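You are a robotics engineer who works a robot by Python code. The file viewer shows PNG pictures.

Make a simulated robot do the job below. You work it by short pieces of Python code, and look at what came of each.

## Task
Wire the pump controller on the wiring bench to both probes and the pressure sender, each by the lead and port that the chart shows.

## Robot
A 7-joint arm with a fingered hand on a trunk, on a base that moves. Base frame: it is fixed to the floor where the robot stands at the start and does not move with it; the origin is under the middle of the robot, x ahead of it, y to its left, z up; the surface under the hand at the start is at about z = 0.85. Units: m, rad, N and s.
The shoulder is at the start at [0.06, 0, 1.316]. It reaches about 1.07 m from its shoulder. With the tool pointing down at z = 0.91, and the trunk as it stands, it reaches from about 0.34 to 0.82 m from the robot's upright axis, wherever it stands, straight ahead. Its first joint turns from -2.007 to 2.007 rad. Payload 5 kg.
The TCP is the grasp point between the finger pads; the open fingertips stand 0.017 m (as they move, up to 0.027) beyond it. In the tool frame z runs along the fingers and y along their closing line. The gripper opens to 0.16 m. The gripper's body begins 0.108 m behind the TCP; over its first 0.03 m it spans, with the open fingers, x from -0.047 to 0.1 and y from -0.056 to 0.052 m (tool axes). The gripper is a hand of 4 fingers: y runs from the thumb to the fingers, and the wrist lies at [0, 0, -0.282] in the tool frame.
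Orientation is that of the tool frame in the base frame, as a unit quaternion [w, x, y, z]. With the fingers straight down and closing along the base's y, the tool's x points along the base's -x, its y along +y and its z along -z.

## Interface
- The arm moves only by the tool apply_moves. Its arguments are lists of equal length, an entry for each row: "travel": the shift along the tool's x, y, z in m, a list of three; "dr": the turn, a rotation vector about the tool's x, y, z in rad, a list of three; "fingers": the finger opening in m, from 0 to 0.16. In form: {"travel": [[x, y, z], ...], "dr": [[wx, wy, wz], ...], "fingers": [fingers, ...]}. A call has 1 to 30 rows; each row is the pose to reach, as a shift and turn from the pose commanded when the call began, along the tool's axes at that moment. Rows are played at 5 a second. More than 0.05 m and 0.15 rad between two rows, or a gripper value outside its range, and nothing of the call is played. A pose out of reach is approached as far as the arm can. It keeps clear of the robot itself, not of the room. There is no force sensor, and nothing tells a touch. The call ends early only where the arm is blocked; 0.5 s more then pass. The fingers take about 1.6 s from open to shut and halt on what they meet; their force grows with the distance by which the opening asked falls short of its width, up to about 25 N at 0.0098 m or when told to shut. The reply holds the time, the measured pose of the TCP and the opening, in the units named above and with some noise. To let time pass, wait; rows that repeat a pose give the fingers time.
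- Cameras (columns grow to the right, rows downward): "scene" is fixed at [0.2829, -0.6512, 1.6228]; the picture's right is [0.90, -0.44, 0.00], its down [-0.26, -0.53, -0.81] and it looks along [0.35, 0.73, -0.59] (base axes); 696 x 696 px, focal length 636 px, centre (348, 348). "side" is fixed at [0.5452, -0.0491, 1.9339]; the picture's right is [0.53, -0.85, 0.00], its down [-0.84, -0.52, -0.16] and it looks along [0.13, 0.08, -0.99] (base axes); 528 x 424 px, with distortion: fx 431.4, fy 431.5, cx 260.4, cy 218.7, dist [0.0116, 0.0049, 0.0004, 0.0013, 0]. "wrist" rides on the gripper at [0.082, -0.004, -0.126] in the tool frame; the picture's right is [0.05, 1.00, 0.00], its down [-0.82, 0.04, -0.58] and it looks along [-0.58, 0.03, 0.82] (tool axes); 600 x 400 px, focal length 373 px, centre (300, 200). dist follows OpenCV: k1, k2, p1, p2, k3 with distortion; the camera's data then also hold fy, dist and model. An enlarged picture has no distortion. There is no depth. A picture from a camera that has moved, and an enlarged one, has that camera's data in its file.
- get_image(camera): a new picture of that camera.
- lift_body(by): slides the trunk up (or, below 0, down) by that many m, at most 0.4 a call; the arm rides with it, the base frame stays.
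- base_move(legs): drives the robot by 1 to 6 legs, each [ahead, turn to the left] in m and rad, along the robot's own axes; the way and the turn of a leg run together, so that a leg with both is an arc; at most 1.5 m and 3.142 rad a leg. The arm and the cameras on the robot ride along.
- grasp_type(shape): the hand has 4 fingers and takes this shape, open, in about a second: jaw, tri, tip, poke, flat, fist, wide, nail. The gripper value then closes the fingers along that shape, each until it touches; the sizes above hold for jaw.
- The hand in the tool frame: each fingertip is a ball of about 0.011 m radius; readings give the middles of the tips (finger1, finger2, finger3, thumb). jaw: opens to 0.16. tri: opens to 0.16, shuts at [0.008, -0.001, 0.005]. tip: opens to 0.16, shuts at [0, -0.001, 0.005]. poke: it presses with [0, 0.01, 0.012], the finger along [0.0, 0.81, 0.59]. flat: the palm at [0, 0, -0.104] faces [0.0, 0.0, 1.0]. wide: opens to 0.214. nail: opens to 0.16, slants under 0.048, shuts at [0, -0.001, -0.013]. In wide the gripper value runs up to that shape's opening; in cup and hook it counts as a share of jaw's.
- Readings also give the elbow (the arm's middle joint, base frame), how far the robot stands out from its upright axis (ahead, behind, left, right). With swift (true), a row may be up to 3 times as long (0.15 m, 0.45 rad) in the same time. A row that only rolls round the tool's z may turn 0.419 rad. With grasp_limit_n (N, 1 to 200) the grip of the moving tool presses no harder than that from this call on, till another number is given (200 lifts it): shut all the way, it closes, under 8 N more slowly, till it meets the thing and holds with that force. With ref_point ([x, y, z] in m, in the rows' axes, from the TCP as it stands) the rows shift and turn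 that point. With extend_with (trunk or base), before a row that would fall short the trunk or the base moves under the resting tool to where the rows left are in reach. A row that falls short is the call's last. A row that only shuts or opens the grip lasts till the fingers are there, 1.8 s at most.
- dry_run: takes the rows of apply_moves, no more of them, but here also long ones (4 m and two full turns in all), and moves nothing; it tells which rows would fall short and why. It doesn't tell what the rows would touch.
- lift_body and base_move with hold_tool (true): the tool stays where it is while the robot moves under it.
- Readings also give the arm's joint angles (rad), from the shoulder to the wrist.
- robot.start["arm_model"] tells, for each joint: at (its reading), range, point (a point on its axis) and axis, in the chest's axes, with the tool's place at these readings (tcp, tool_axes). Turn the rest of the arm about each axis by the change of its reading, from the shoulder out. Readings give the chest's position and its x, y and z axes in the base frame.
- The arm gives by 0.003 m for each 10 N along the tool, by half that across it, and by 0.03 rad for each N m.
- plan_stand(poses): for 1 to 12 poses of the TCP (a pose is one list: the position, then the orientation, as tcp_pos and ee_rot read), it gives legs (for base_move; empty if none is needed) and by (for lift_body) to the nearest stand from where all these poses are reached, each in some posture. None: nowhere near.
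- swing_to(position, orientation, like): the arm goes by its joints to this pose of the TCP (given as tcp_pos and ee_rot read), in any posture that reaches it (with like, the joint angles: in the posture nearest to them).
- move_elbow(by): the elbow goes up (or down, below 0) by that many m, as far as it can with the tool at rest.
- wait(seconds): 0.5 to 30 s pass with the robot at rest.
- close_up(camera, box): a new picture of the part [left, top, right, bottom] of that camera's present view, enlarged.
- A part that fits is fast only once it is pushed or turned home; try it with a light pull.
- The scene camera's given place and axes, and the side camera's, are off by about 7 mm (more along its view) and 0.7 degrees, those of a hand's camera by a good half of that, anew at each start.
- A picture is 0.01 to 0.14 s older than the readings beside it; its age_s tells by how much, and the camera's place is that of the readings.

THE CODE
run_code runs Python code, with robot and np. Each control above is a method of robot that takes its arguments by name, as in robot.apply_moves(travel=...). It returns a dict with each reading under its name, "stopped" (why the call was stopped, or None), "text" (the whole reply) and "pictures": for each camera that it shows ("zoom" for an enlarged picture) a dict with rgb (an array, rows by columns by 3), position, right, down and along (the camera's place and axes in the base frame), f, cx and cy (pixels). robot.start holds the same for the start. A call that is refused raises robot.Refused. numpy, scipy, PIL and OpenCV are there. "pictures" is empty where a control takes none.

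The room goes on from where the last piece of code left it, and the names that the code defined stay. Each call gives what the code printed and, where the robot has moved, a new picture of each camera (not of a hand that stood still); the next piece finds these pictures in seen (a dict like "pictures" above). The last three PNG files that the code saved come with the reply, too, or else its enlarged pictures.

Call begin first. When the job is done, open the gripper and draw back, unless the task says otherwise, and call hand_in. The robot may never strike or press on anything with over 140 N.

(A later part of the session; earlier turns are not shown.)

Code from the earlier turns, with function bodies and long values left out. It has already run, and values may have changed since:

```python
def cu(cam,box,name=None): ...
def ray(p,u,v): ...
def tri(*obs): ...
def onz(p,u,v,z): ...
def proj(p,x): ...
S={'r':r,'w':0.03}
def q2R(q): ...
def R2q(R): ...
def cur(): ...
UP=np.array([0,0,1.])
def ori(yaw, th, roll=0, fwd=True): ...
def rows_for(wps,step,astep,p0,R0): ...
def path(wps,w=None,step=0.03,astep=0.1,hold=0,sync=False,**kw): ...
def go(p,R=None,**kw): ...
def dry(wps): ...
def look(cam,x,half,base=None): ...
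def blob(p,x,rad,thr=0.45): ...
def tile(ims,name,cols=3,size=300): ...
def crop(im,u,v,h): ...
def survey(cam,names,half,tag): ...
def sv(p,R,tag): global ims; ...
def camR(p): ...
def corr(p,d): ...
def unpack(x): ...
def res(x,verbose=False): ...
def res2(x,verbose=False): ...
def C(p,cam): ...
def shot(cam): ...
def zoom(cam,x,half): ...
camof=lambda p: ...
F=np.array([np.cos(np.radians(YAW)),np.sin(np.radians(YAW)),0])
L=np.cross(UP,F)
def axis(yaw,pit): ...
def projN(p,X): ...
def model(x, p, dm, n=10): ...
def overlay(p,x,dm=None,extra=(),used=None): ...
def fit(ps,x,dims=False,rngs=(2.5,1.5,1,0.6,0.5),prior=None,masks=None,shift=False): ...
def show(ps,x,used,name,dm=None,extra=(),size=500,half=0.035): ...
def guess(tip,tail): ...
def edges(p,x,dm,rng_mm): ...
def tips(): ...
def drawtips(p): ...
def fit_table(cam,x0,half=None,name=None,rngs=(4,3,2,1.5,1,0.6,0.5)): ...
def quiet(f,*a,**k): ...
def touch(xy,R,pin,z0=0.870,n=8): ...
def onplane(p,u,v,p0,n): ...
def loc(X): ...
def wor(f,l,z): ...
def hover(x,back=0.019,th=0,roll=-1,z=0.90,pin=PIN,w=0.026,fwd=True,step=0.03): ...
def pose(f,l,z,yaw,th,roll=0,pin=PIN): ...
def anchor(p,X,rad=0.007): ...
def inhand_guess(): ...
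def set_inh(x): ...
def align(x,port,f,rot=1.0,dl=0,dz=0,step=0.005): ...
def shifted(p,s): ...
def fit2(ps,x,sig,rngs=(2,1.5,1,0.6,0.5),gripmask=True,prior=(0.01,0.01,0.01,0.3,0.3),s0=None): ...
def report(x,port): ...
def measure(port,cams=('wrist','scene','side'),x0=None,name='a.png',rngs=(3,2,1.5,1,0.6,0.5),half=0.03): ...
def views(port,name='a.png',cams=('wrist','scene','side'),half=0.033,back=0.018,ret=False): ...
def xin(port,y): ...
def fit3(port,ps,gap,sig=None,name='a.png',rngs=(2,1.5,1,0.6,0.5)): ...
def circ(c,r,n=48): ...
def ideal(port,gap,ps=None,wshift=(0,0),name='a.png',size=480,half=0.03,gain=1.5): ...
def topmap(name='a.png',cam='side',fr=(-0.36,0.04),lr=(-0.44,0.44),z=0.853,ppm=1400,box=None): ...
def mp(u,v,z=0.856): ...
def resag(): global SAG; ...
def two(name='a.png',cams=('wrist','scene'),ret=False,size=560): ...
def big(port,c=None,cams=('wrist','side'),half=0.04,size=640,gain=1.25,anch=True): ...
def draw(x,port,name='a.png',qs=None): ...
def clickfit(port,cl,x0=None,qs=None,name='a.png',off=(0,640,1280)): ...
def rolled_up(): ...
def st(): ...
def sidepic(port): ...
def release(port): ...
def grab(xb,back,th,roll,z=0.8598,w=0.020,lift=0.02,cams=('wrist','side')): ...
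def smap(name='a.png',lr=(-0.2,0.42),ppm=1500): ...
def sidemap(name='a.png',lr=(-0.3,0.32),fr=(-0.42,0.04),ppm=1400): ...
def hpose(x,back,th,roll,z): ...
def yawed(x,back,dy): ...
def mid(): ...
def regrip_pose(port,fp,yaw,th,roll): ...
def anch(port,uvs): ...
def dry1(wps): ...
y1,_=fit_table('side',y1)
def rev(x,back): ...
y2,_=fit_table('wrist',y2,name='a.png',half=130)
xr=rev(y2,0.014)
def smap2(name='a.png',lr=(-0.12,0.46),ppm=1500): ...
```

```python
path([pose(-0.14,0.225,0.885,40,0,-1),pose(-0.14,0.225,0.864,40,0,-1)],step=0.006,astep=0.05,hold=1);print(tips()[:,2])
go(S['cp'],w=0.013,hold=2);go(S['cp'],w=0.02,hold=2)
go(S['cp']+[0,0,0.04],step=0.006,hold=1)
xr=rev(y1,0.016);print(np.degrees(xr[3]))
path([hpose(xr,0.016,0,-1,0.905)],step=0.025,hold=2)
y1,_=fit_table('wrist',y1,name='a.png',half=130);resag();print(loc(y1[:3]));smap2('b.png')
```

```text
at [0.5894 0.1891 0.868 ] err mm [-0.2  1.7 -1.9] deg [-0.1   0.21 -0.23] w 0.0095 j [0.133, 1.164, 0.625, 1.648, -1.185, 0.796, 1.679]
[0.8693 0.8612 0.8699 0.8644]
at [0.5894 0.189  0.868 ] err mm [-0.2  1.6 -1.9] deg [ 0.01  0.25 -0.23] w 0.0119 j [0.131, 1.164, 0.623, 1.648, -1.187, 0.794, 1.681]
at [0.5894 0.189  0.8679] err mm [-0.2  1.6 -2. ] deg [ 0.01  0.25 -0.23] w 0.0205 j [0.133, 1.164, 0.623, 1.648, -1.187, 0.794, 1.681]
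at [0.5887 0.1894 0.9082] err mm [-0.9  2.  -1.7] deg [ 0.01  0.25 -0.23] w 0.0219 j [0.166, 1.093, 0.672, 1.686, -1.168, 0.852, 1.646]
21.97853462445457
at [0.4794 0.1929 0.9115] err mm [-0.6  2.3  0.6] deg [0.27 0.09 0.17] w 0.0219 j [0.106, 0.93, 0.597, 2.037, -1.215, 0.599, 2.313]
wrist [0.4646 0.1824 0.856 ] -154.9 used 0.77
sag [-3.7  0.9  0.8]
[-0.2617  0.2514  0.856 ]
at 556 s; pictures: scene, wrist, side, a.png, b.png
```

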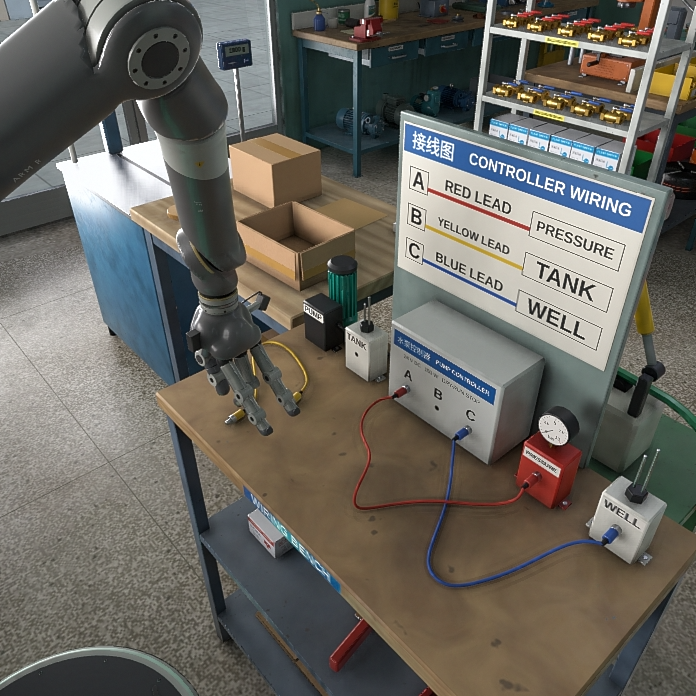

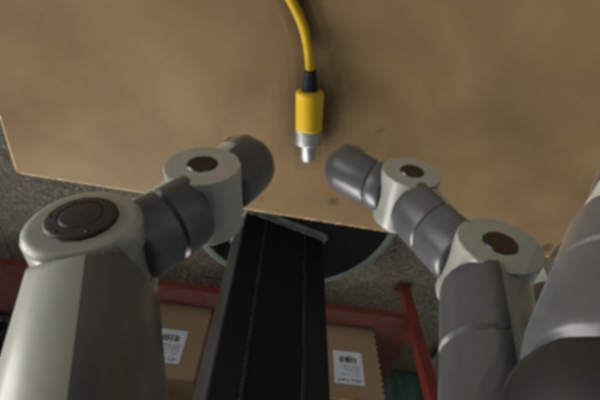

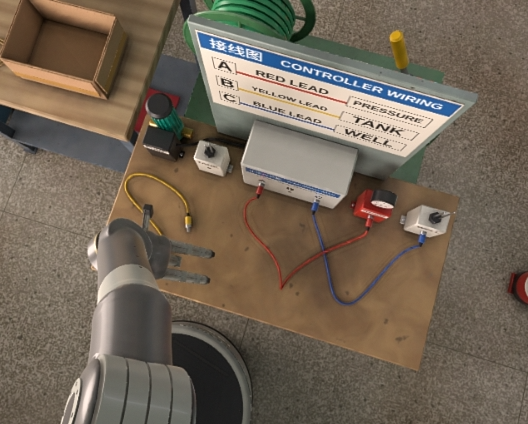

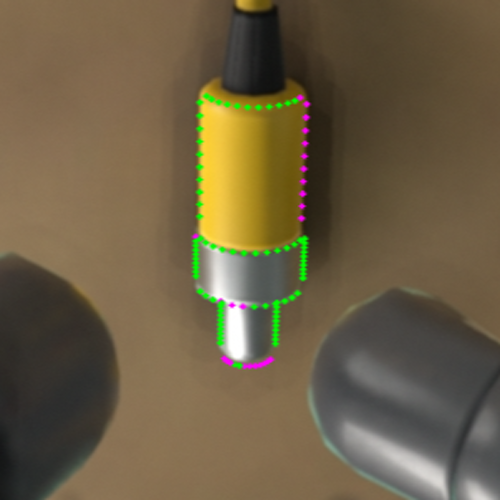

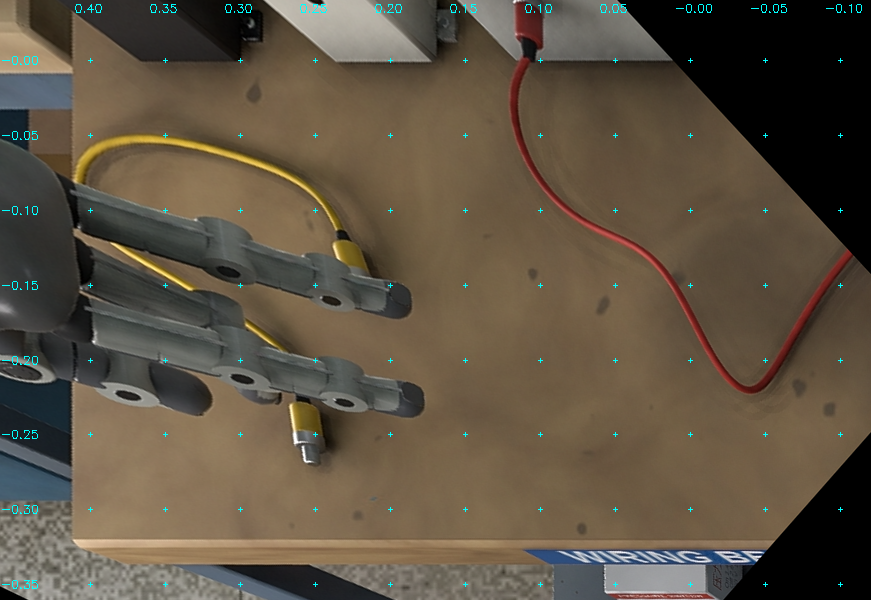

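```python
SAG=np.array([-0.0012,0.001,-0.0014])
y1b,_=fit_table('wrist',y1,half=130);y1[:3]=(y1[:3]+y1b[:3])/2
y1s,_=fit_table('side',y1) if False else (None,None)
xr=rev(y1,0.015)
hover(xr,back=0.015,th=0,roll=-1,z=0.88,w=0.02,step=0.01)
y1,_=fit_table('wrist',y1,name='b.png',half=130);resag();print(loc(y1[:3]))
xr=rev(y1,0.015)
grab(xr,0.015,0,-1,z=0.861,w=0.02,cams=('wrist','scene'));print(S['r']['width'])
```

```text
wrist [0.4645 0.1825 0.856 ] -155.8 used 0.71
at [0.4787 0.1886 0.8866] err mm [-1.1  1.8  0.7] deg [0.14 0.16 0.21] w 0.0219 j [0.075, 0.981, 0.552, 2.012, -1.255, 0.562, 2.304]
wrist [0.4686 0.183  0.856 ] -155.1 used 0.72
sag [-0.3  2.2 -1.9]
[-0.2578  0.2509  0.856 ]
at [0.4816 0.1883 0.8755] err mm [-1.3  2.1 -2.4] deg [0.   0.25 0.22] w 0.0219 j [0.068, 1.002, 0.538, 1.997, -1.262, 0.553, 2.307]
at [0.4822 0.188  0.8679] err mm [-0.7  1.8  1. ] deg [ 0.39  0.1  -0.01] w 0.0183 j [0.054, 1.018, 0.518, 1.988, -1.271, 0.532, 2.334]
[0.8725 0.8622 0.8717 0.8657]
at [0.4818 0.1895 0.8681] err mm [-1.1  3.3  1.2] deg [ 0.5   0.12 -0.01] w 0.007 j [0.056, 1.018, 0.522, 1.988, -1.269, 0.532, 2.332]
[[0.0296, 0.1224, -0.0122], [0.0, 0.0135, 0.0058], [-0.0295, 0.1212, -0.0111], [0.0001, -0.0176, 0.005]] [0.8771 0.8619 0.876  0.8636]
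at [0.4817 0.1874 0.8867] err mm [-1.2  1.2 -0.2] deg [ 0.03  0.14 -0.14] w 0.009 j [0.086, 0.981, 0.559, 2.011, -1.253, 0.572, 2.3]
[[0.0304, 0.1054, -0.0007], [0.0002, 0.0131, 0.0064], [-0.03, 0.1013, 0.0025], [0.0006, -0.0178, 0.0037]]
0.009
at 563 s; pictures: scene, wrist, side, b.png, a.png
```

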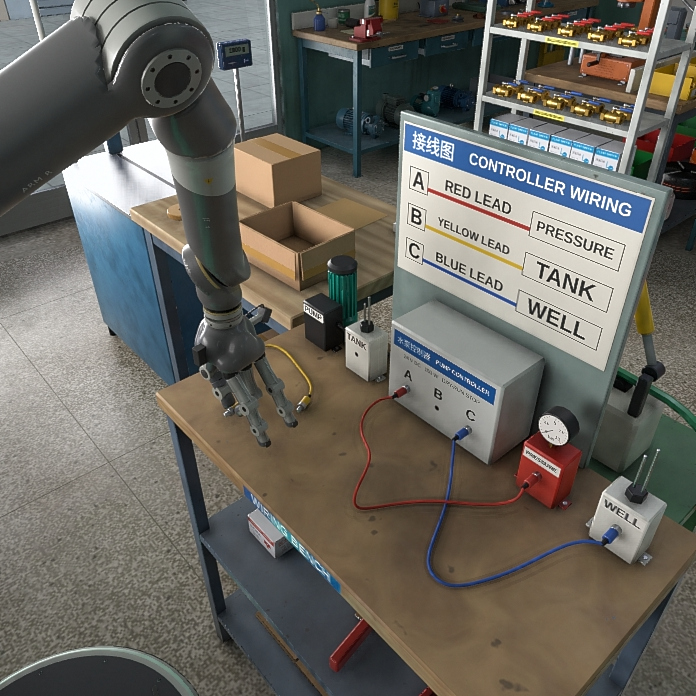

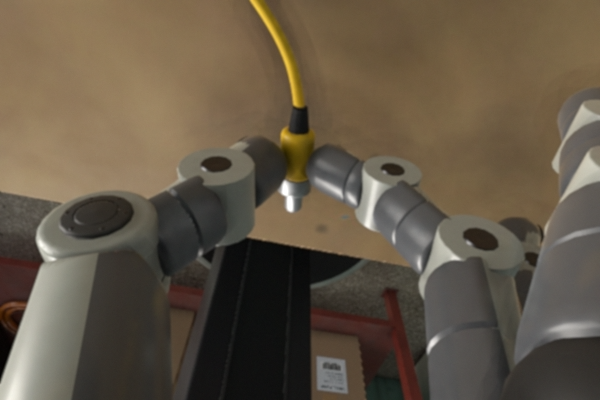

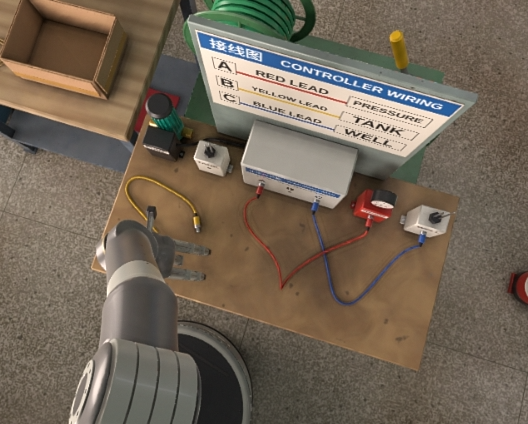

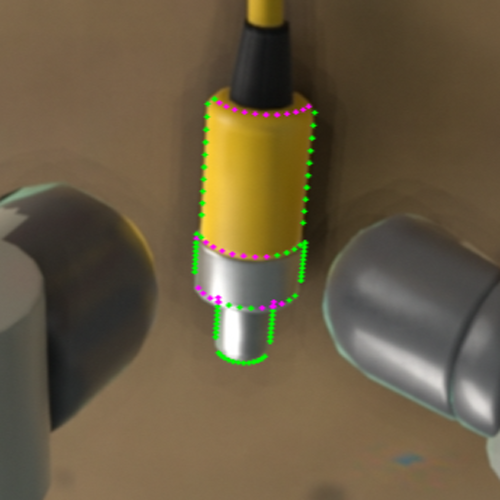

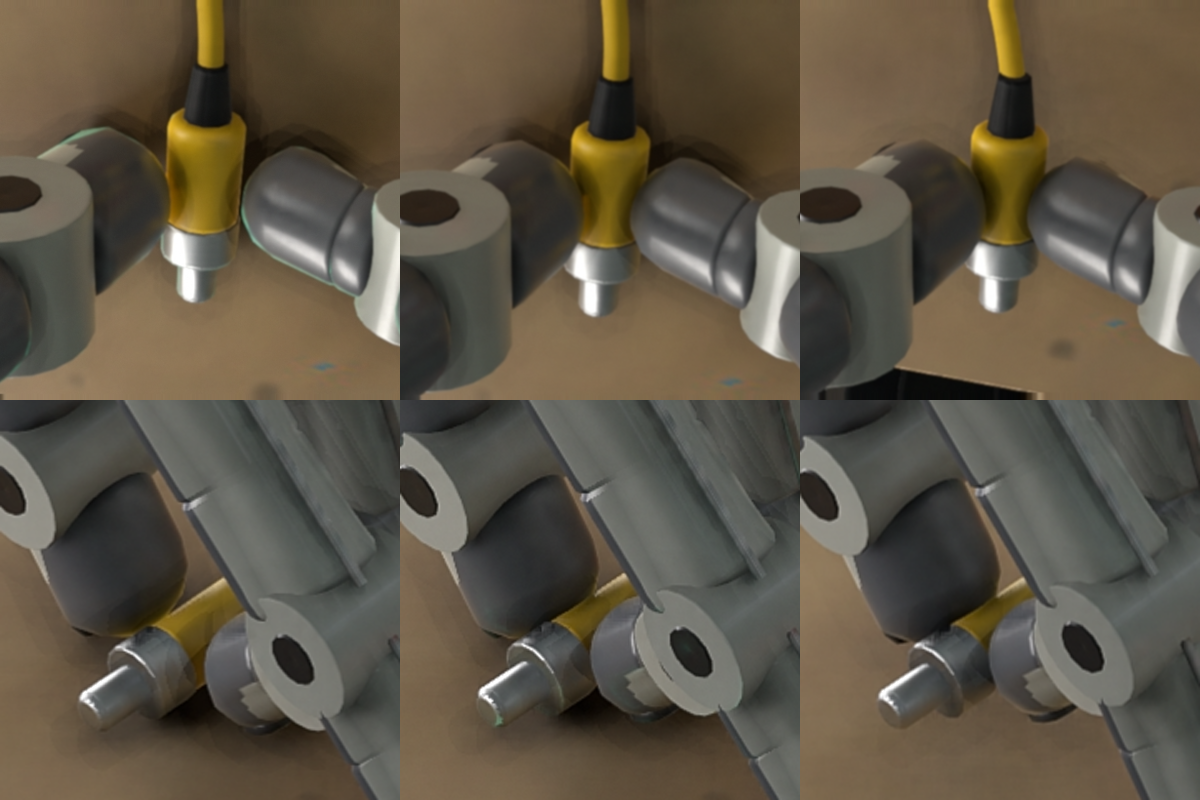

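```python
wps=[pose(-0.25,0.21,0.897,55,0,-1),pose(-0.255,0.15,0.897,100,0,-1),pose(-0.266,0.09,0.89,150,0,-1)]
dry(wps+[pose(-0.266,0.09,0.864,150,0,-1)])
path(wps,step=0.012,astep=0.08,hold=1);print(S['r']['width'],[loc(t) for t in tips()]);smap2('b.png');two('a.png')
```

```text
every row is in reach
fingertips at the last pose, as now bent (base frame): [[0.528, 0.131, 0.867], [0.508, 0.037, 0.863], [0.578, 0.098, 0.865], [0.493, 0.011, 0.865]]
at [0.5017 0.0261 0.8939] err mm [-1.4  1.9 -2. ] deg [ 0.07  0.07 -0.13] w 0.009 j [0.527, 0.997, 0.667, 2.066, -1.442, 0.691, -0.136]
0.009 [array([-0.2131,  0.1866,  0.8929]), array([-0.2573,  0.1001,  0.8873]), array([-0.1734,  0.1409,  0.8896]), array([-0.2794,  0.0786,  0.8905])]
at 569 s; pictures: scene, wrist, side, b.png, a.png
```

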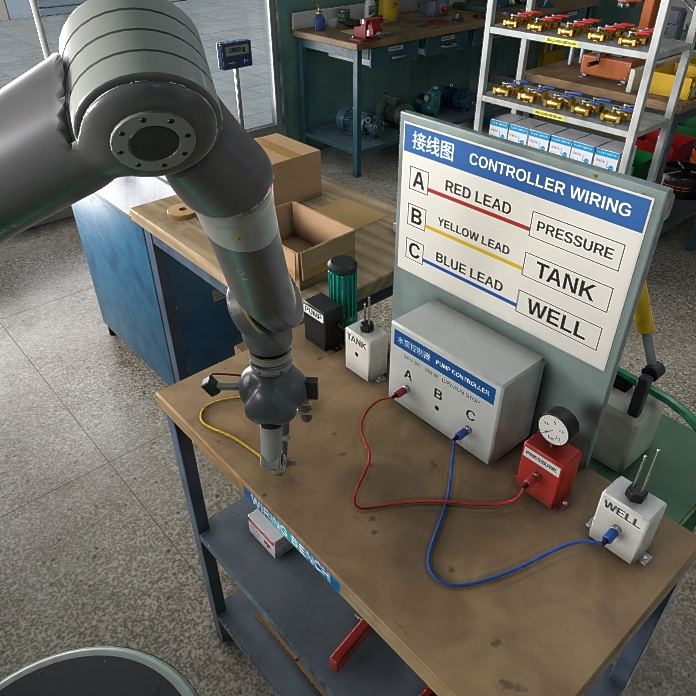

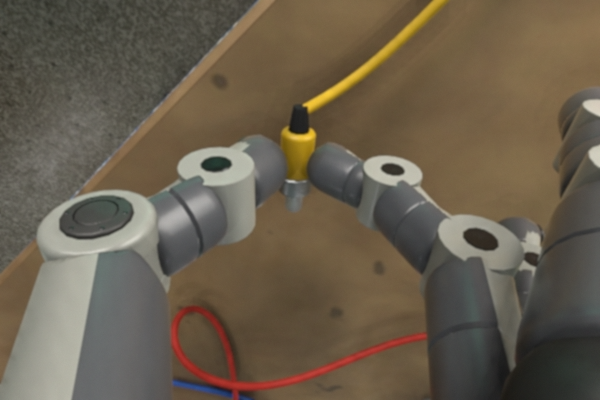

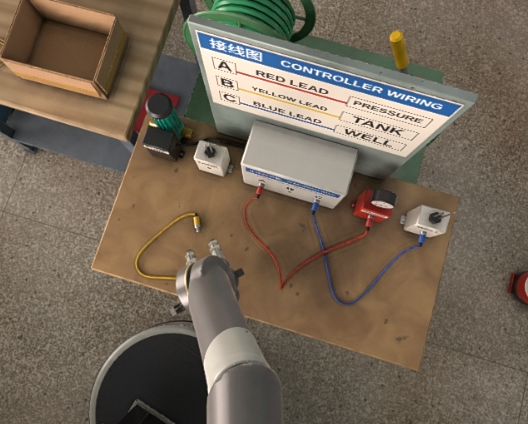

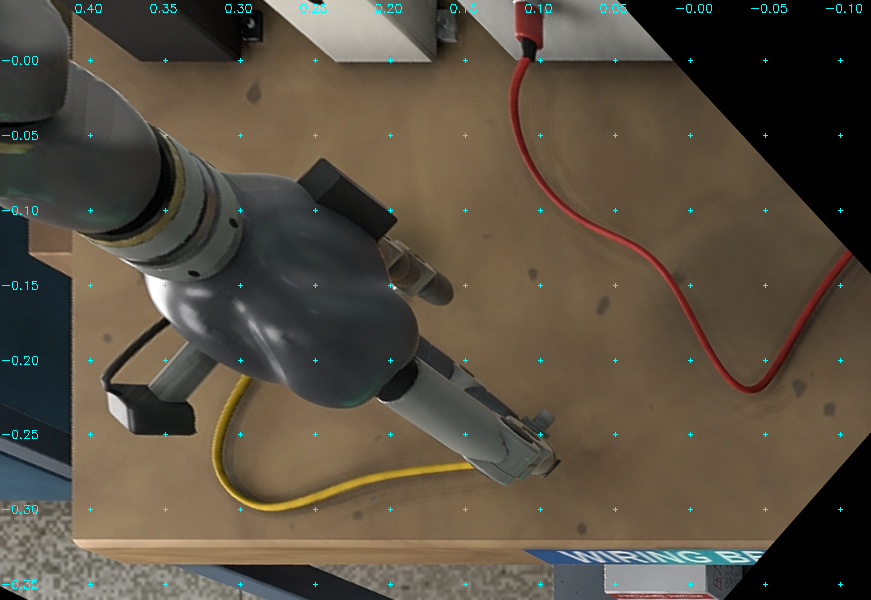

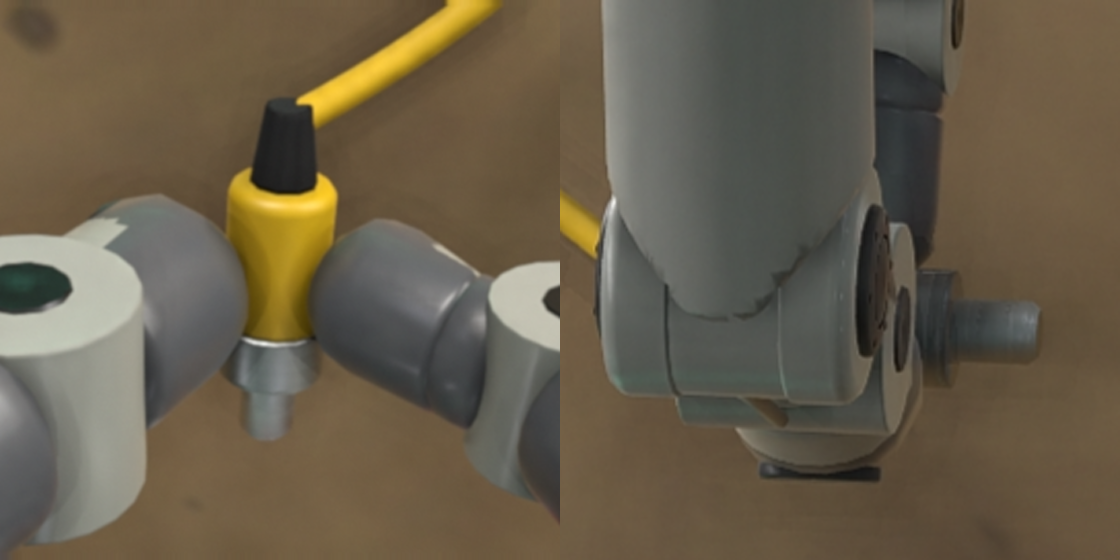

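```python
path([pose(-0.27,0.075,0.88,162,0,-1),pose(-0.27,0.075,0.864,162,0,-1)],step=0.005,astep=0.05,hold=1);print(tips()[:,2])
go(S['cp'],w=0.013,hold=2);go(S['cp'],w=0.02,hold=2)
go(S['cp']+[0,0,0.035],step=0.006,hold=2)
print(loc(mid()))
```

```text
at [0.5006 0.0097 0.8683] err mm [-2.3  0.9 -1.6] deg [-0.03  0.08 -0.19] w 0.009 j [0.534, 1.054, 0.627, 2.046, -1.515, 0.661, -0.307]
[0.8671 0.8617 0.8639 0.8649]
at [0.5007 0.0097 0.8684] err mm [-2.2  0.9 -1.5] deg [-0.03  0.08 -0.19] w 0.0115 j [0.534, 1.054, 0.627, 2.046, -1.515, 0.661, -0.309]
at [0.5006 0.0097 0.8683] err mm [-2.3  0.9 -1.6] deg [-0.03  0.08 -0.19] w 0.0185 j [0.536, 1.054, 0.627, 2.046, -1.515, 0.661, -0.309]
at [0.5012 0.0093 0.9025] err mm [-1.7  0.5 -2.4] deg [-0.03  0.08 -0.19] w 0.0199 j [0.571, 0.981, 0.679, 2.079, -1.436, 0.696, -0.384]
[-0.2723  0.0737  0.8978]
at 575 s; pictures: scene, wrist, side
```

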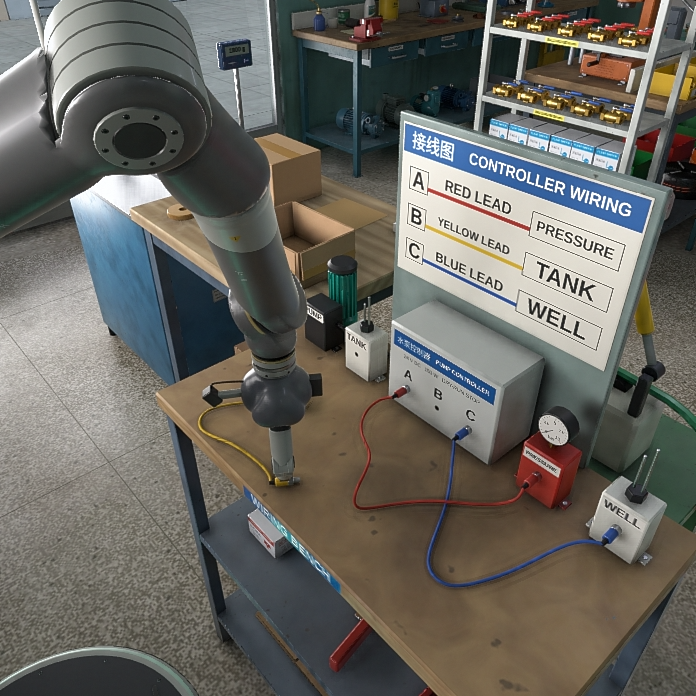

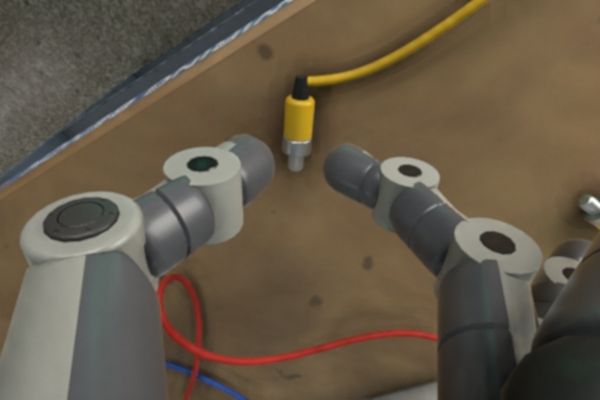

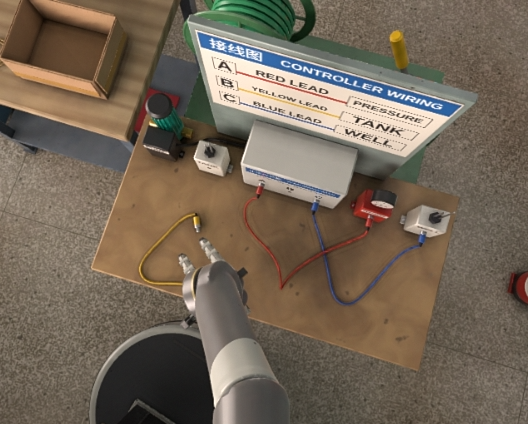

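```python
pw=shot('wrist')
x=guess(onz(pw,295,170,0.856),onz(pw,302,78,0.857))
x,_=fit_table('wrist',x,name='a.png',half=110);print(loc(x[:3]));yw=np.degrees(x[3])
go(S['cp']+[0,0,0.07],step=0.025)
wps=[pose(-0.24,0.05,0.98,90,0,-1),pose(-0.24,0.05,0.98,20,0,-1),hpose(x,0.02,30,-1.5,0.97),hpose(x,0.02,65,-1.5,0.94)]
print(dry1(wps[:2]))
path(wps[:2],step=0.03,astep=0.14)
dry(wps[2:]+[hpose(x,0.02,65,-1.5,0.86)])
```

```text
wrist [0.5153 0.0036 0.856 ] -18.3 used 0.8
[-0.259   0.0655  0.856 ]
at [0.502  0.0091 0.9749] err mm [-0.9  0.3  0. ] deg [-0.03  0.08 -0.06] w 0.0203 j [0.67, 0.845, 0.819, 2.129, -1.293, 0.798, -0.539]
every row is in reach
at [ 0.5373 -0.0084  0.9851] err mm [-1.1  1.2 -0.8] deg [0.13 0.19 0.15] w 0.0203 j [0.466, 0.73, 0.518, 2.016, -0.791, 0.656, 1.532]
would fall short: row 2 (row 2: joint 4 at its end (1 is at the shoulder); short by 0.021 m and 0.419 rad; another posture of the arm reaches the last pose; with extend_with the robot looks for a place from which the rows are in reach)
fingertips at the last pose, as now bent (base frame): [[0.451, -0.11, 0.893], [0.49, -0.011, 0.859], [0.43, -0.098, 0.838], [0.502, 0.03, 0.861]]
at 580 s; pictures: scene, wrist, side, a.png
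```

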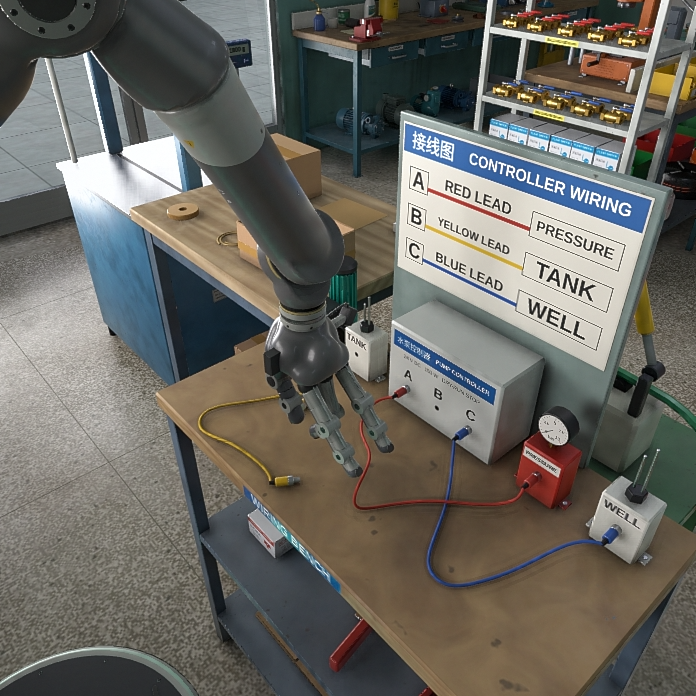

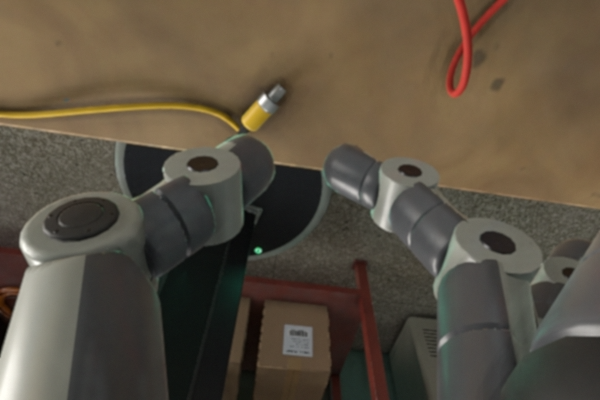

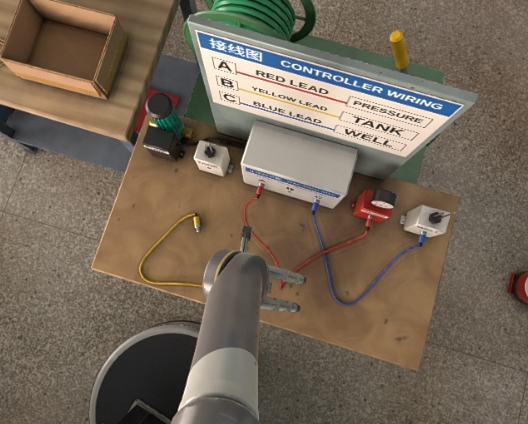

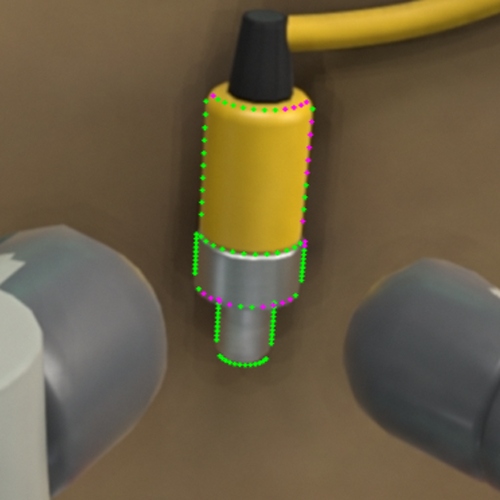

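```python
Bp=[pose(-0.27,0.07,0.92,-18,65,5),pose(-0.2,0.05,0.94,0,65,15),pose(-0.1,0.02,0.94,15,65,22),pose(-0.055,0.0,0.905,15,65,22)]
for z in (0.93,0.91,0.90):
    print(z,dry1([hpose(x,0.02,20,-1.5,0.94),hpose(x,0.02,45,-1.5,z),hpose(x,0.02,65,-1.5,z),hpose(x,0.02,65,-1.5,0.86)]+Bp))
for l in (-0.1,-0.05):
  print(l,dry1([pose(-0.2,l,1.0,-20,20,0),pose(-0.2,l,0.98,-20,65,0),pose(-0.24,0.05,0.95,-18,65,0),hpose(x,0.02,65,-1.5,0.90),hpose(x,0.02,65,-1.5,0.86)]+Bp))
print(S['r']['elbow'],S['r']['trunk travel left (down, up)'])
```

```text
0.93 every row is in reach
0.91 every row is in reach
0.9 every row is in reach
-0.1 every row is in reach
-0.05 every row is in reach
[0.322, -0.1098, 1.5824] [-0.926, 0.064]
at 580 s; pictures: scene, wrist, side
```

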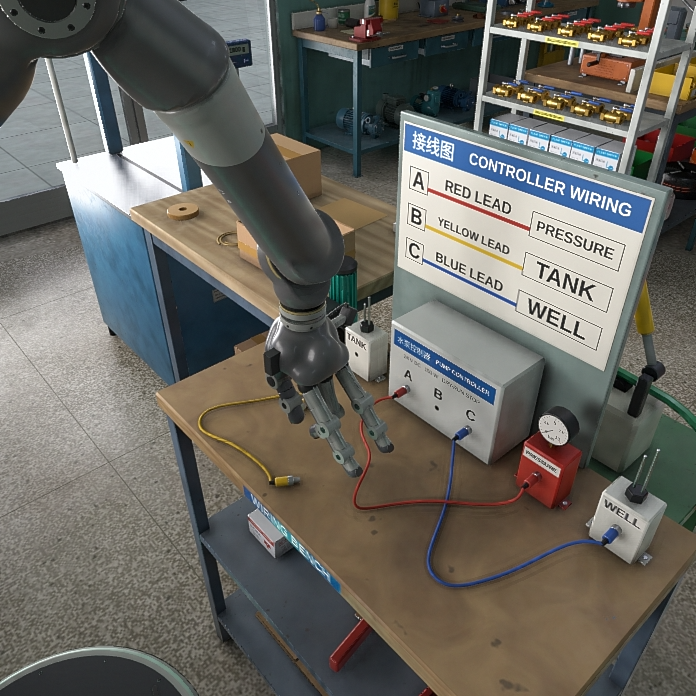

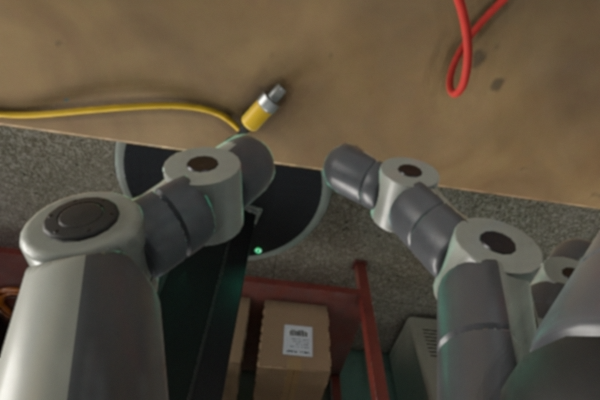

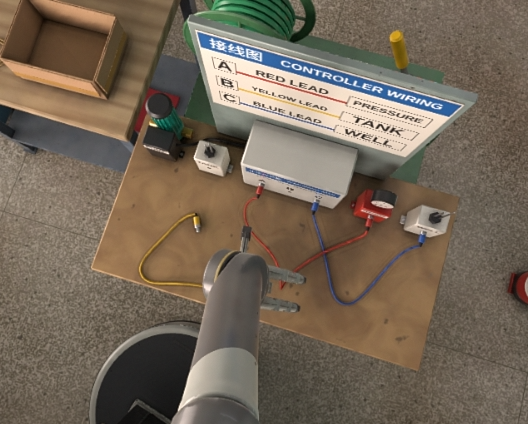

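```python
path([hpose(x,0.02,20,-1.5,0.94),hpose(x,0.02,45,-1.5,0.92),hpose(x,0.02,65,-1.5,0.91)],step=0.025,astep=0.09,hold=1,w=0.022)
hover(x,back=0.02,th=65,roll=-1.5,z=0.885,w=0.022,step=0.01)
x,_=fit_table('wrist',x,name='a.png',half=110);print(loc(x[:3]));resag();print([loc(t) for t in tips()],S['r']['elbow'])
print(dry1([hpose(x,0.02,65,-1.5,0.86)]+Bp))
```

```text
at [0.493  0.0103 0.9115] err mm [ 0.5  2.3 -1.8] deg [-0.03  0.31  0.26] w 0.0222 j [-1.035, 1.403, -0.365, 2.412, 1.192, -1.379, 2.803]
at [0.4909 0.0095 0.887 ] err mm [-1.6  1.5 -1.3] deg [-0.14  0.23  0.21] w 0.0222 j [-1.028, 1.47, -0.347, 2.354, 1.216, -1.384, 2.81]
wrist [0.5143 0.0048 0.856 ] -19.0 used 0.85
[-0.2597  0.0669  0.856 ]
sag [ 1.  -0.1 -1.1]
[array([-0.3496, -0.0274,  0.9169]), array([-0.2884,  0.0563,  0.8838]), array([-0.368 , -0.0108,  0.8625]), array([-0.2651,  0.0957,  0.8864])] [0.2701, 0.3268, 1.3192]
every row is in reach
at 585 s; pictures: scene, wrist, side, a.png
```

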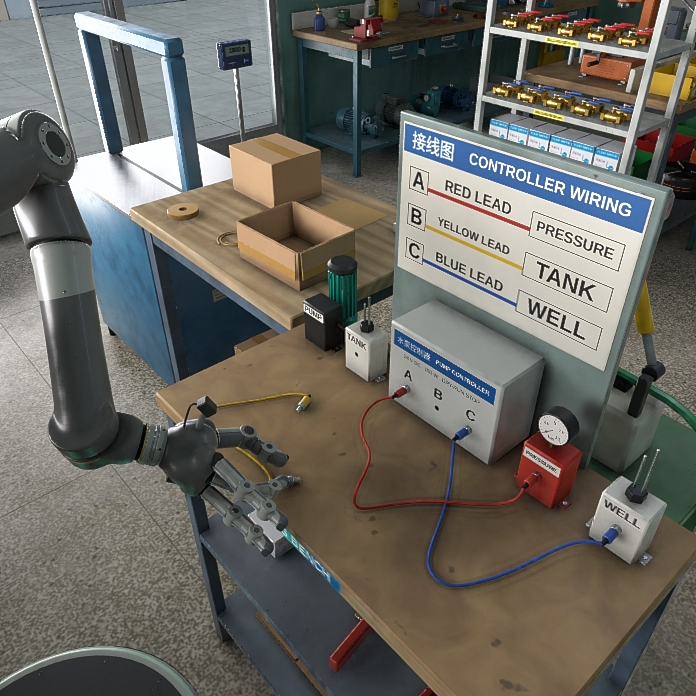

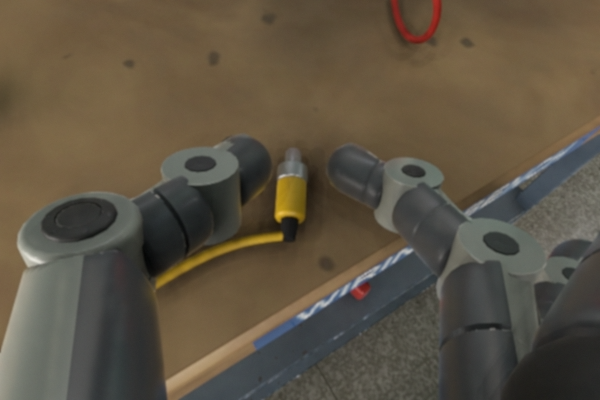

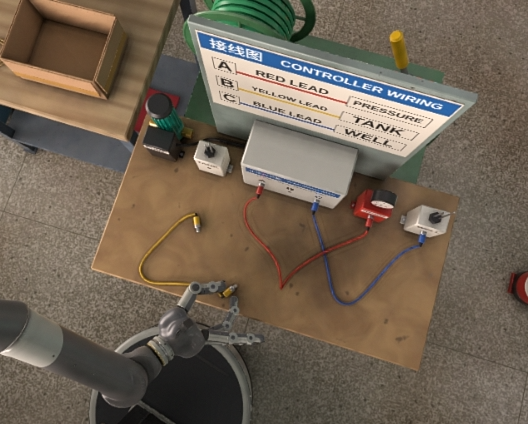

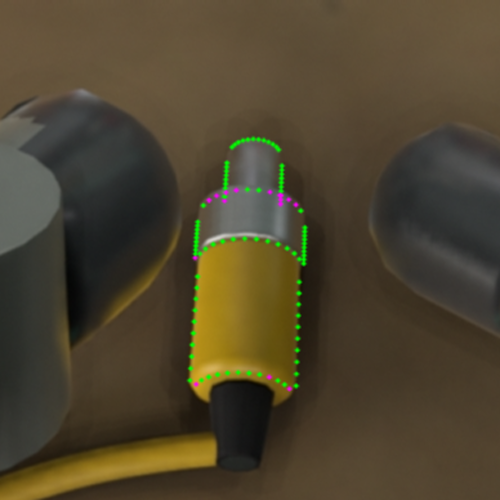

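```python
SAG=np.array([-0.0005,0.0008,-0.0014])
xx=yawed(x,0.0205,-3)
grab(xx,0.0205,68,-1.5,cams=('wrist','side'));print(S['r']['width'])
```

```text
at [0.4897 0.0121 0.8739] err mm [-1.4  0.9 -1.2] deg [0.04 0.12 0.19] w 0.0191 j [-1.054, 1.504, -0.305, 2.278, 1.365, -1.346, 2.738]
at [0.4891 0.0125 0.8626] err mm [-2.   1.3 -0.3] deg [0.05 0.02 0.36] w 0.0197 j [-1.052, 1.534, -0.3, 2.248, 1.375, -1.347, 2.74]
[0.8919 0.8601 0.837  0.8617]
at [0.4894 0.0142 0.8645] err mm [-1.7  3.   1.6] deg [ 0.17 -0.16  0.32] w 0.005 j [-1.054, 1.534, -0.3, 2.248, 1.377, -1.351, 2.744]
[[0.0302, 0.1239, -0.0143], [0.0002, 0.014, 0.0063], [-0.0299, 0.1242, -0.0145], [0.0002, -0.0192, 0.0046]] [0.8941 0.8619 0.8385 0.8635]
at [0.4898 0.0128 0.8824] err mm [-1.3  1.6 -0.5] deg [0.08 0.18 0.37] w 0.0057 j [-1.058, 1.485, -0.311, 2.295, 1.358, -1.342, 2.738]
[[0.0301, 0.1105, -0.0041], [0.0002, 0.014, 0.0063], [-0.0299, 0.1096, -0.0027], [0.0002, -0.0178, 0.0056]]
0.0057
at 590 s; pictures: scene, wrist, side, a.png
```

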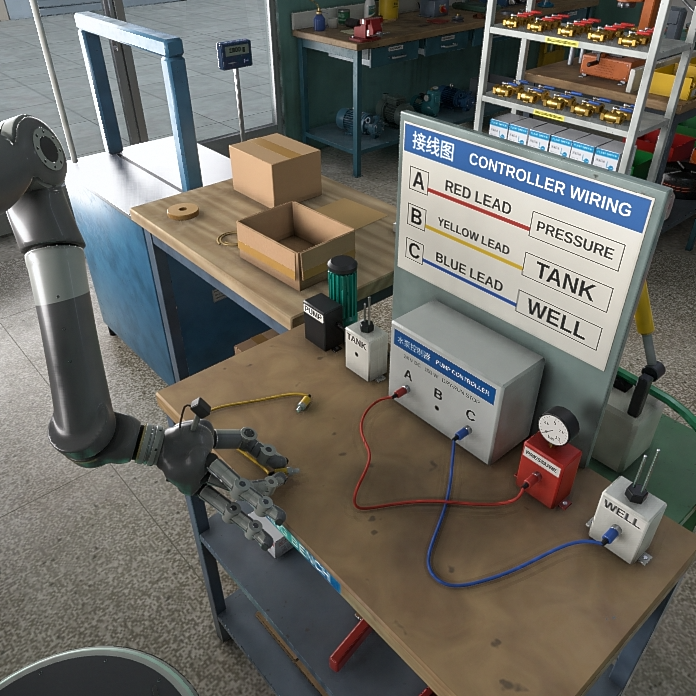

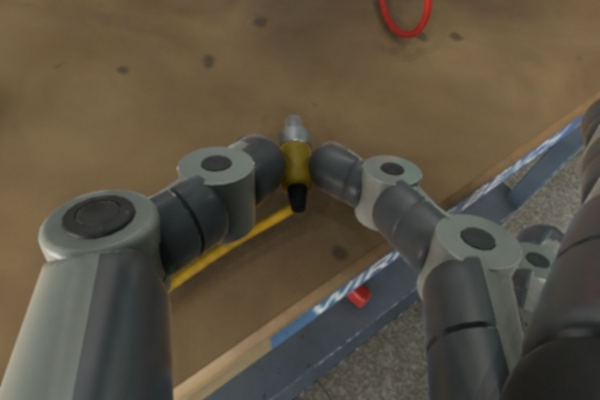

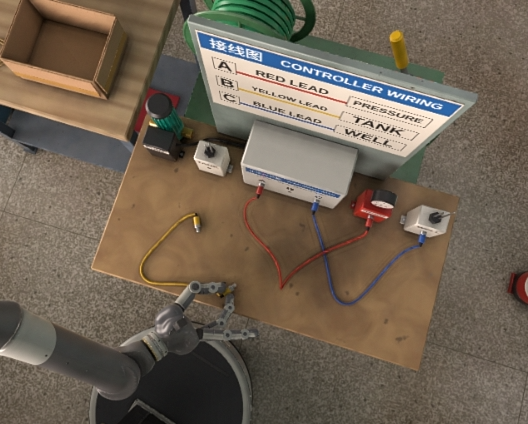

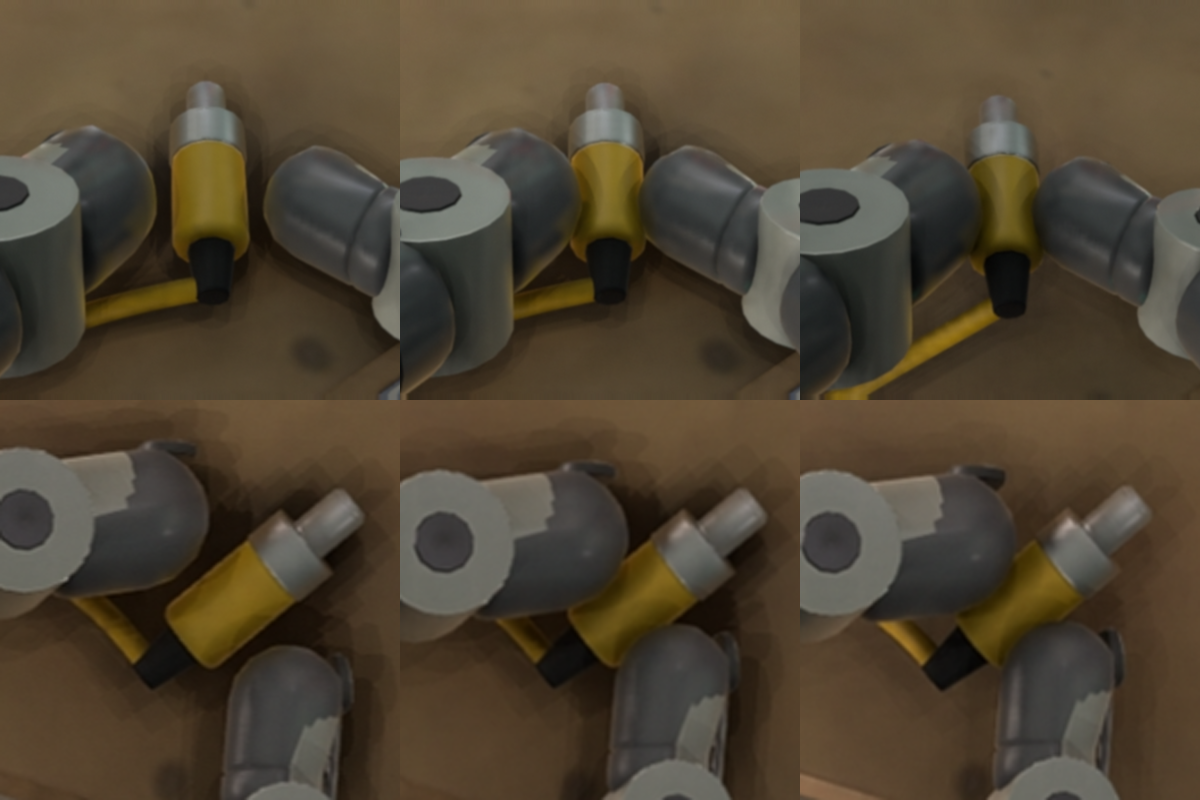

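```python
wps=[(S['cp']+[0,0,0.03],S['cR']),pose(-0.25,0.08,0.925,-15,68,12),pose(-0.19,0.07,0.955,0,68,22),pose(-0.09,0.015,0.96,13,68,22),pose(-0.062,0.0,0.94,13,68,22),pose(-0.058,0.0,0.906,13,68,22)]
print(dry1(wps))
path(wps,step=0.013,astep=0.07,hold=2);print(S['r']['width'],S['r']['fingertips']);sidemap('b.png',lr=(-0.25,0.42))
print([loc(t) for t in tips()])
big('B');draw(None,'B')
```

```text
every row is in reach
at [ 0.7213 -0.0073  0.9063] err mm [-1.6  2.4 -3. ] deg [-0.15  0.05  0.  ] w 0.006 j [-0.733, 1.592, -0.749, 1.934, 0.632, -1.468, 2.463]
0.006 [[0.0301, 0.1104, -0.0032], [0.0002, 0.014, 0.0063], [-0.0299, 0.1096, -0.0027], [0.0002, -0.0178, 0.0056]]
[array([-0.0577, -0.0899,  0.9748]), array([-0.0575, -0.0123,  0.9096]), array([-0.0805, -0.1094,  0.9229]), array([-0.0571,  0.0172,  0.8978])]
anchor [-0.8  -0.61]
at 596 s; pictures: scene, wrist, side, b.png, a.png
```

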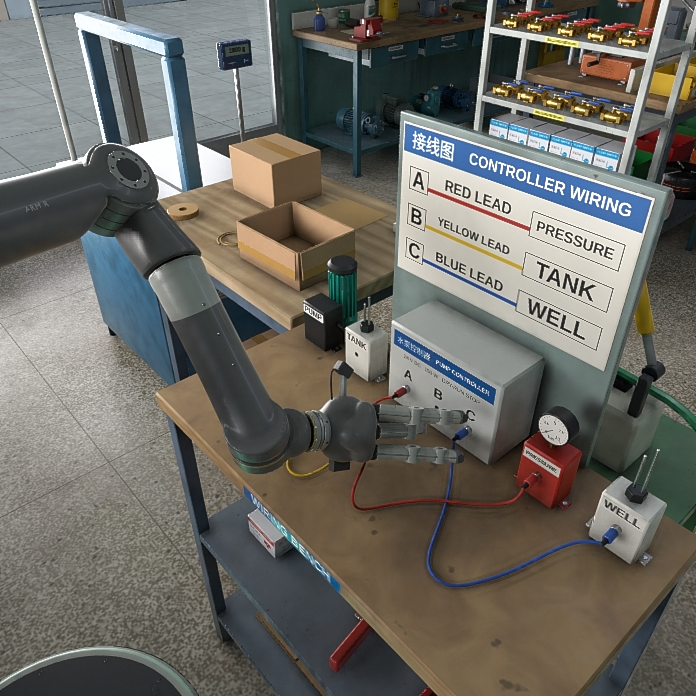

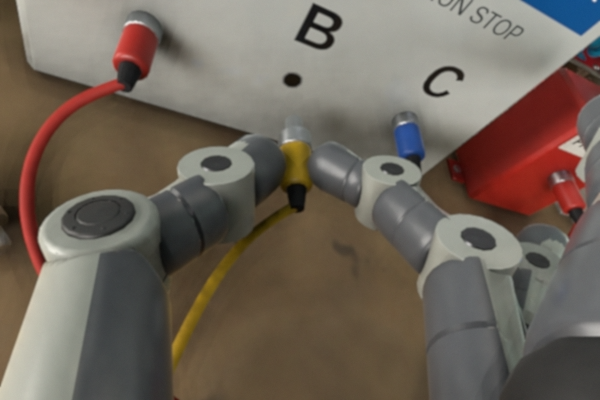

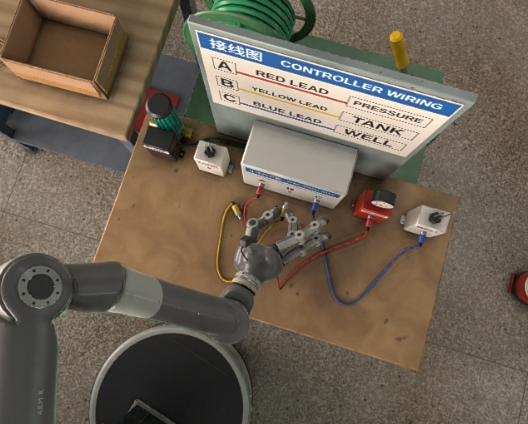

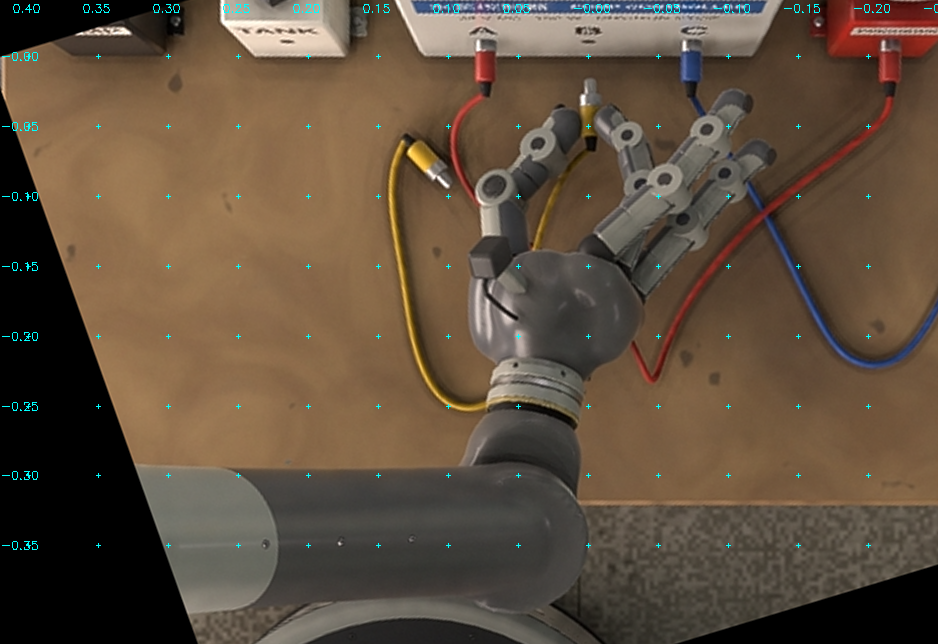

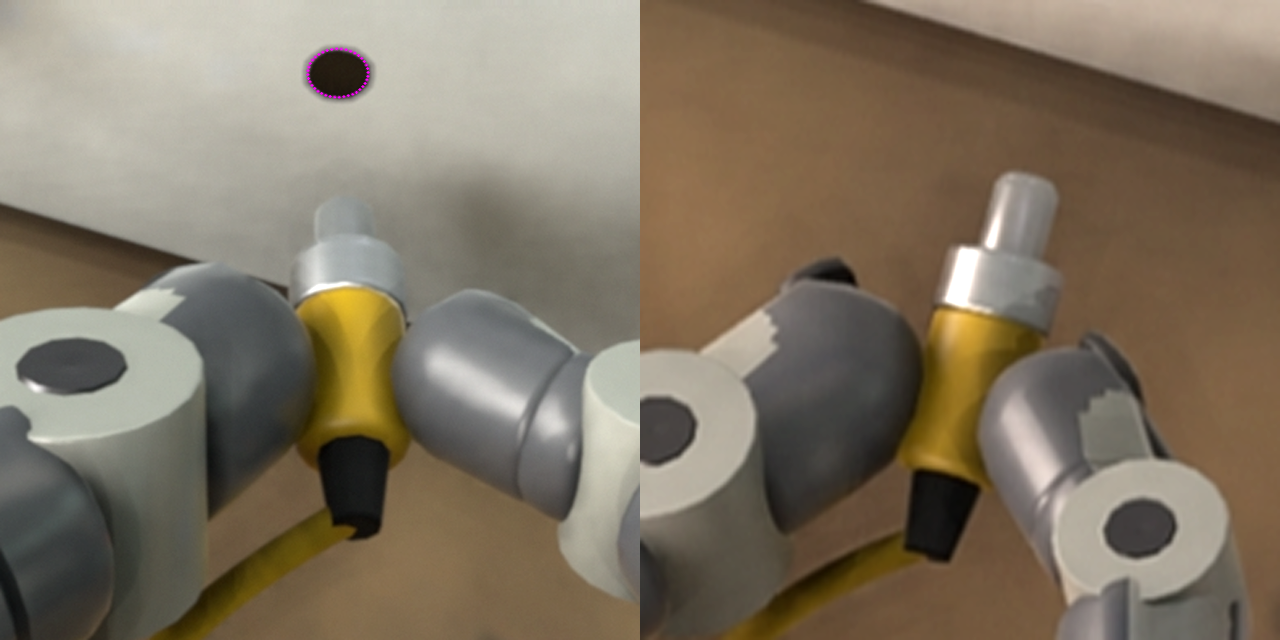

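```python
x0=np.r_[tips()[[1,3]].mean(0)+0.02*F-0.006*UP,np.radians(15),0]
x=clickfit('B',[[(343,196),(346,235),(350,285),(354,436),(357,539)],[(1028,174),(1005,250),(988,313),(944,477),(927,559)]],x0=x0,name='b.png')
align(x,'B',-0.011);print([loc(t) for t in tips()])
big('B');draw(None,'B')
```

```text
res mm [-0.2 -0.6 -0.3  0.1 -0.5  0.  -0.  -0.1  0.3  0.2  0.2 -0.1  0.2  0.7
  0.3  0.4  0.3 -0.4 -0.5 -0.2]
tip f,l,z mm [-25.48  -0.65  -0.48] yaw 1.1 pitch -1.1
at [ 0.7355 -0.0029  0.9062] err mm [-0.9  1.7 -2.9] deg [-0.19  0.35 -0.2 ] w 0.006 j [-0.733, 1.588, -0.747, 1.897, 0.635, -1.417, 2.436]
[array([-0.0458, -0.0894,  0.9747]), array([-0.043 , -0.0119,  0.9095]), array([-0.0683, -0.1084,  0.9224]), array([-0.0418,  0.0177,  0.8978])]
anchor [-0.51  0.69]
at 598 s; pictures: scene, wrist, side, b.png, a.png
```

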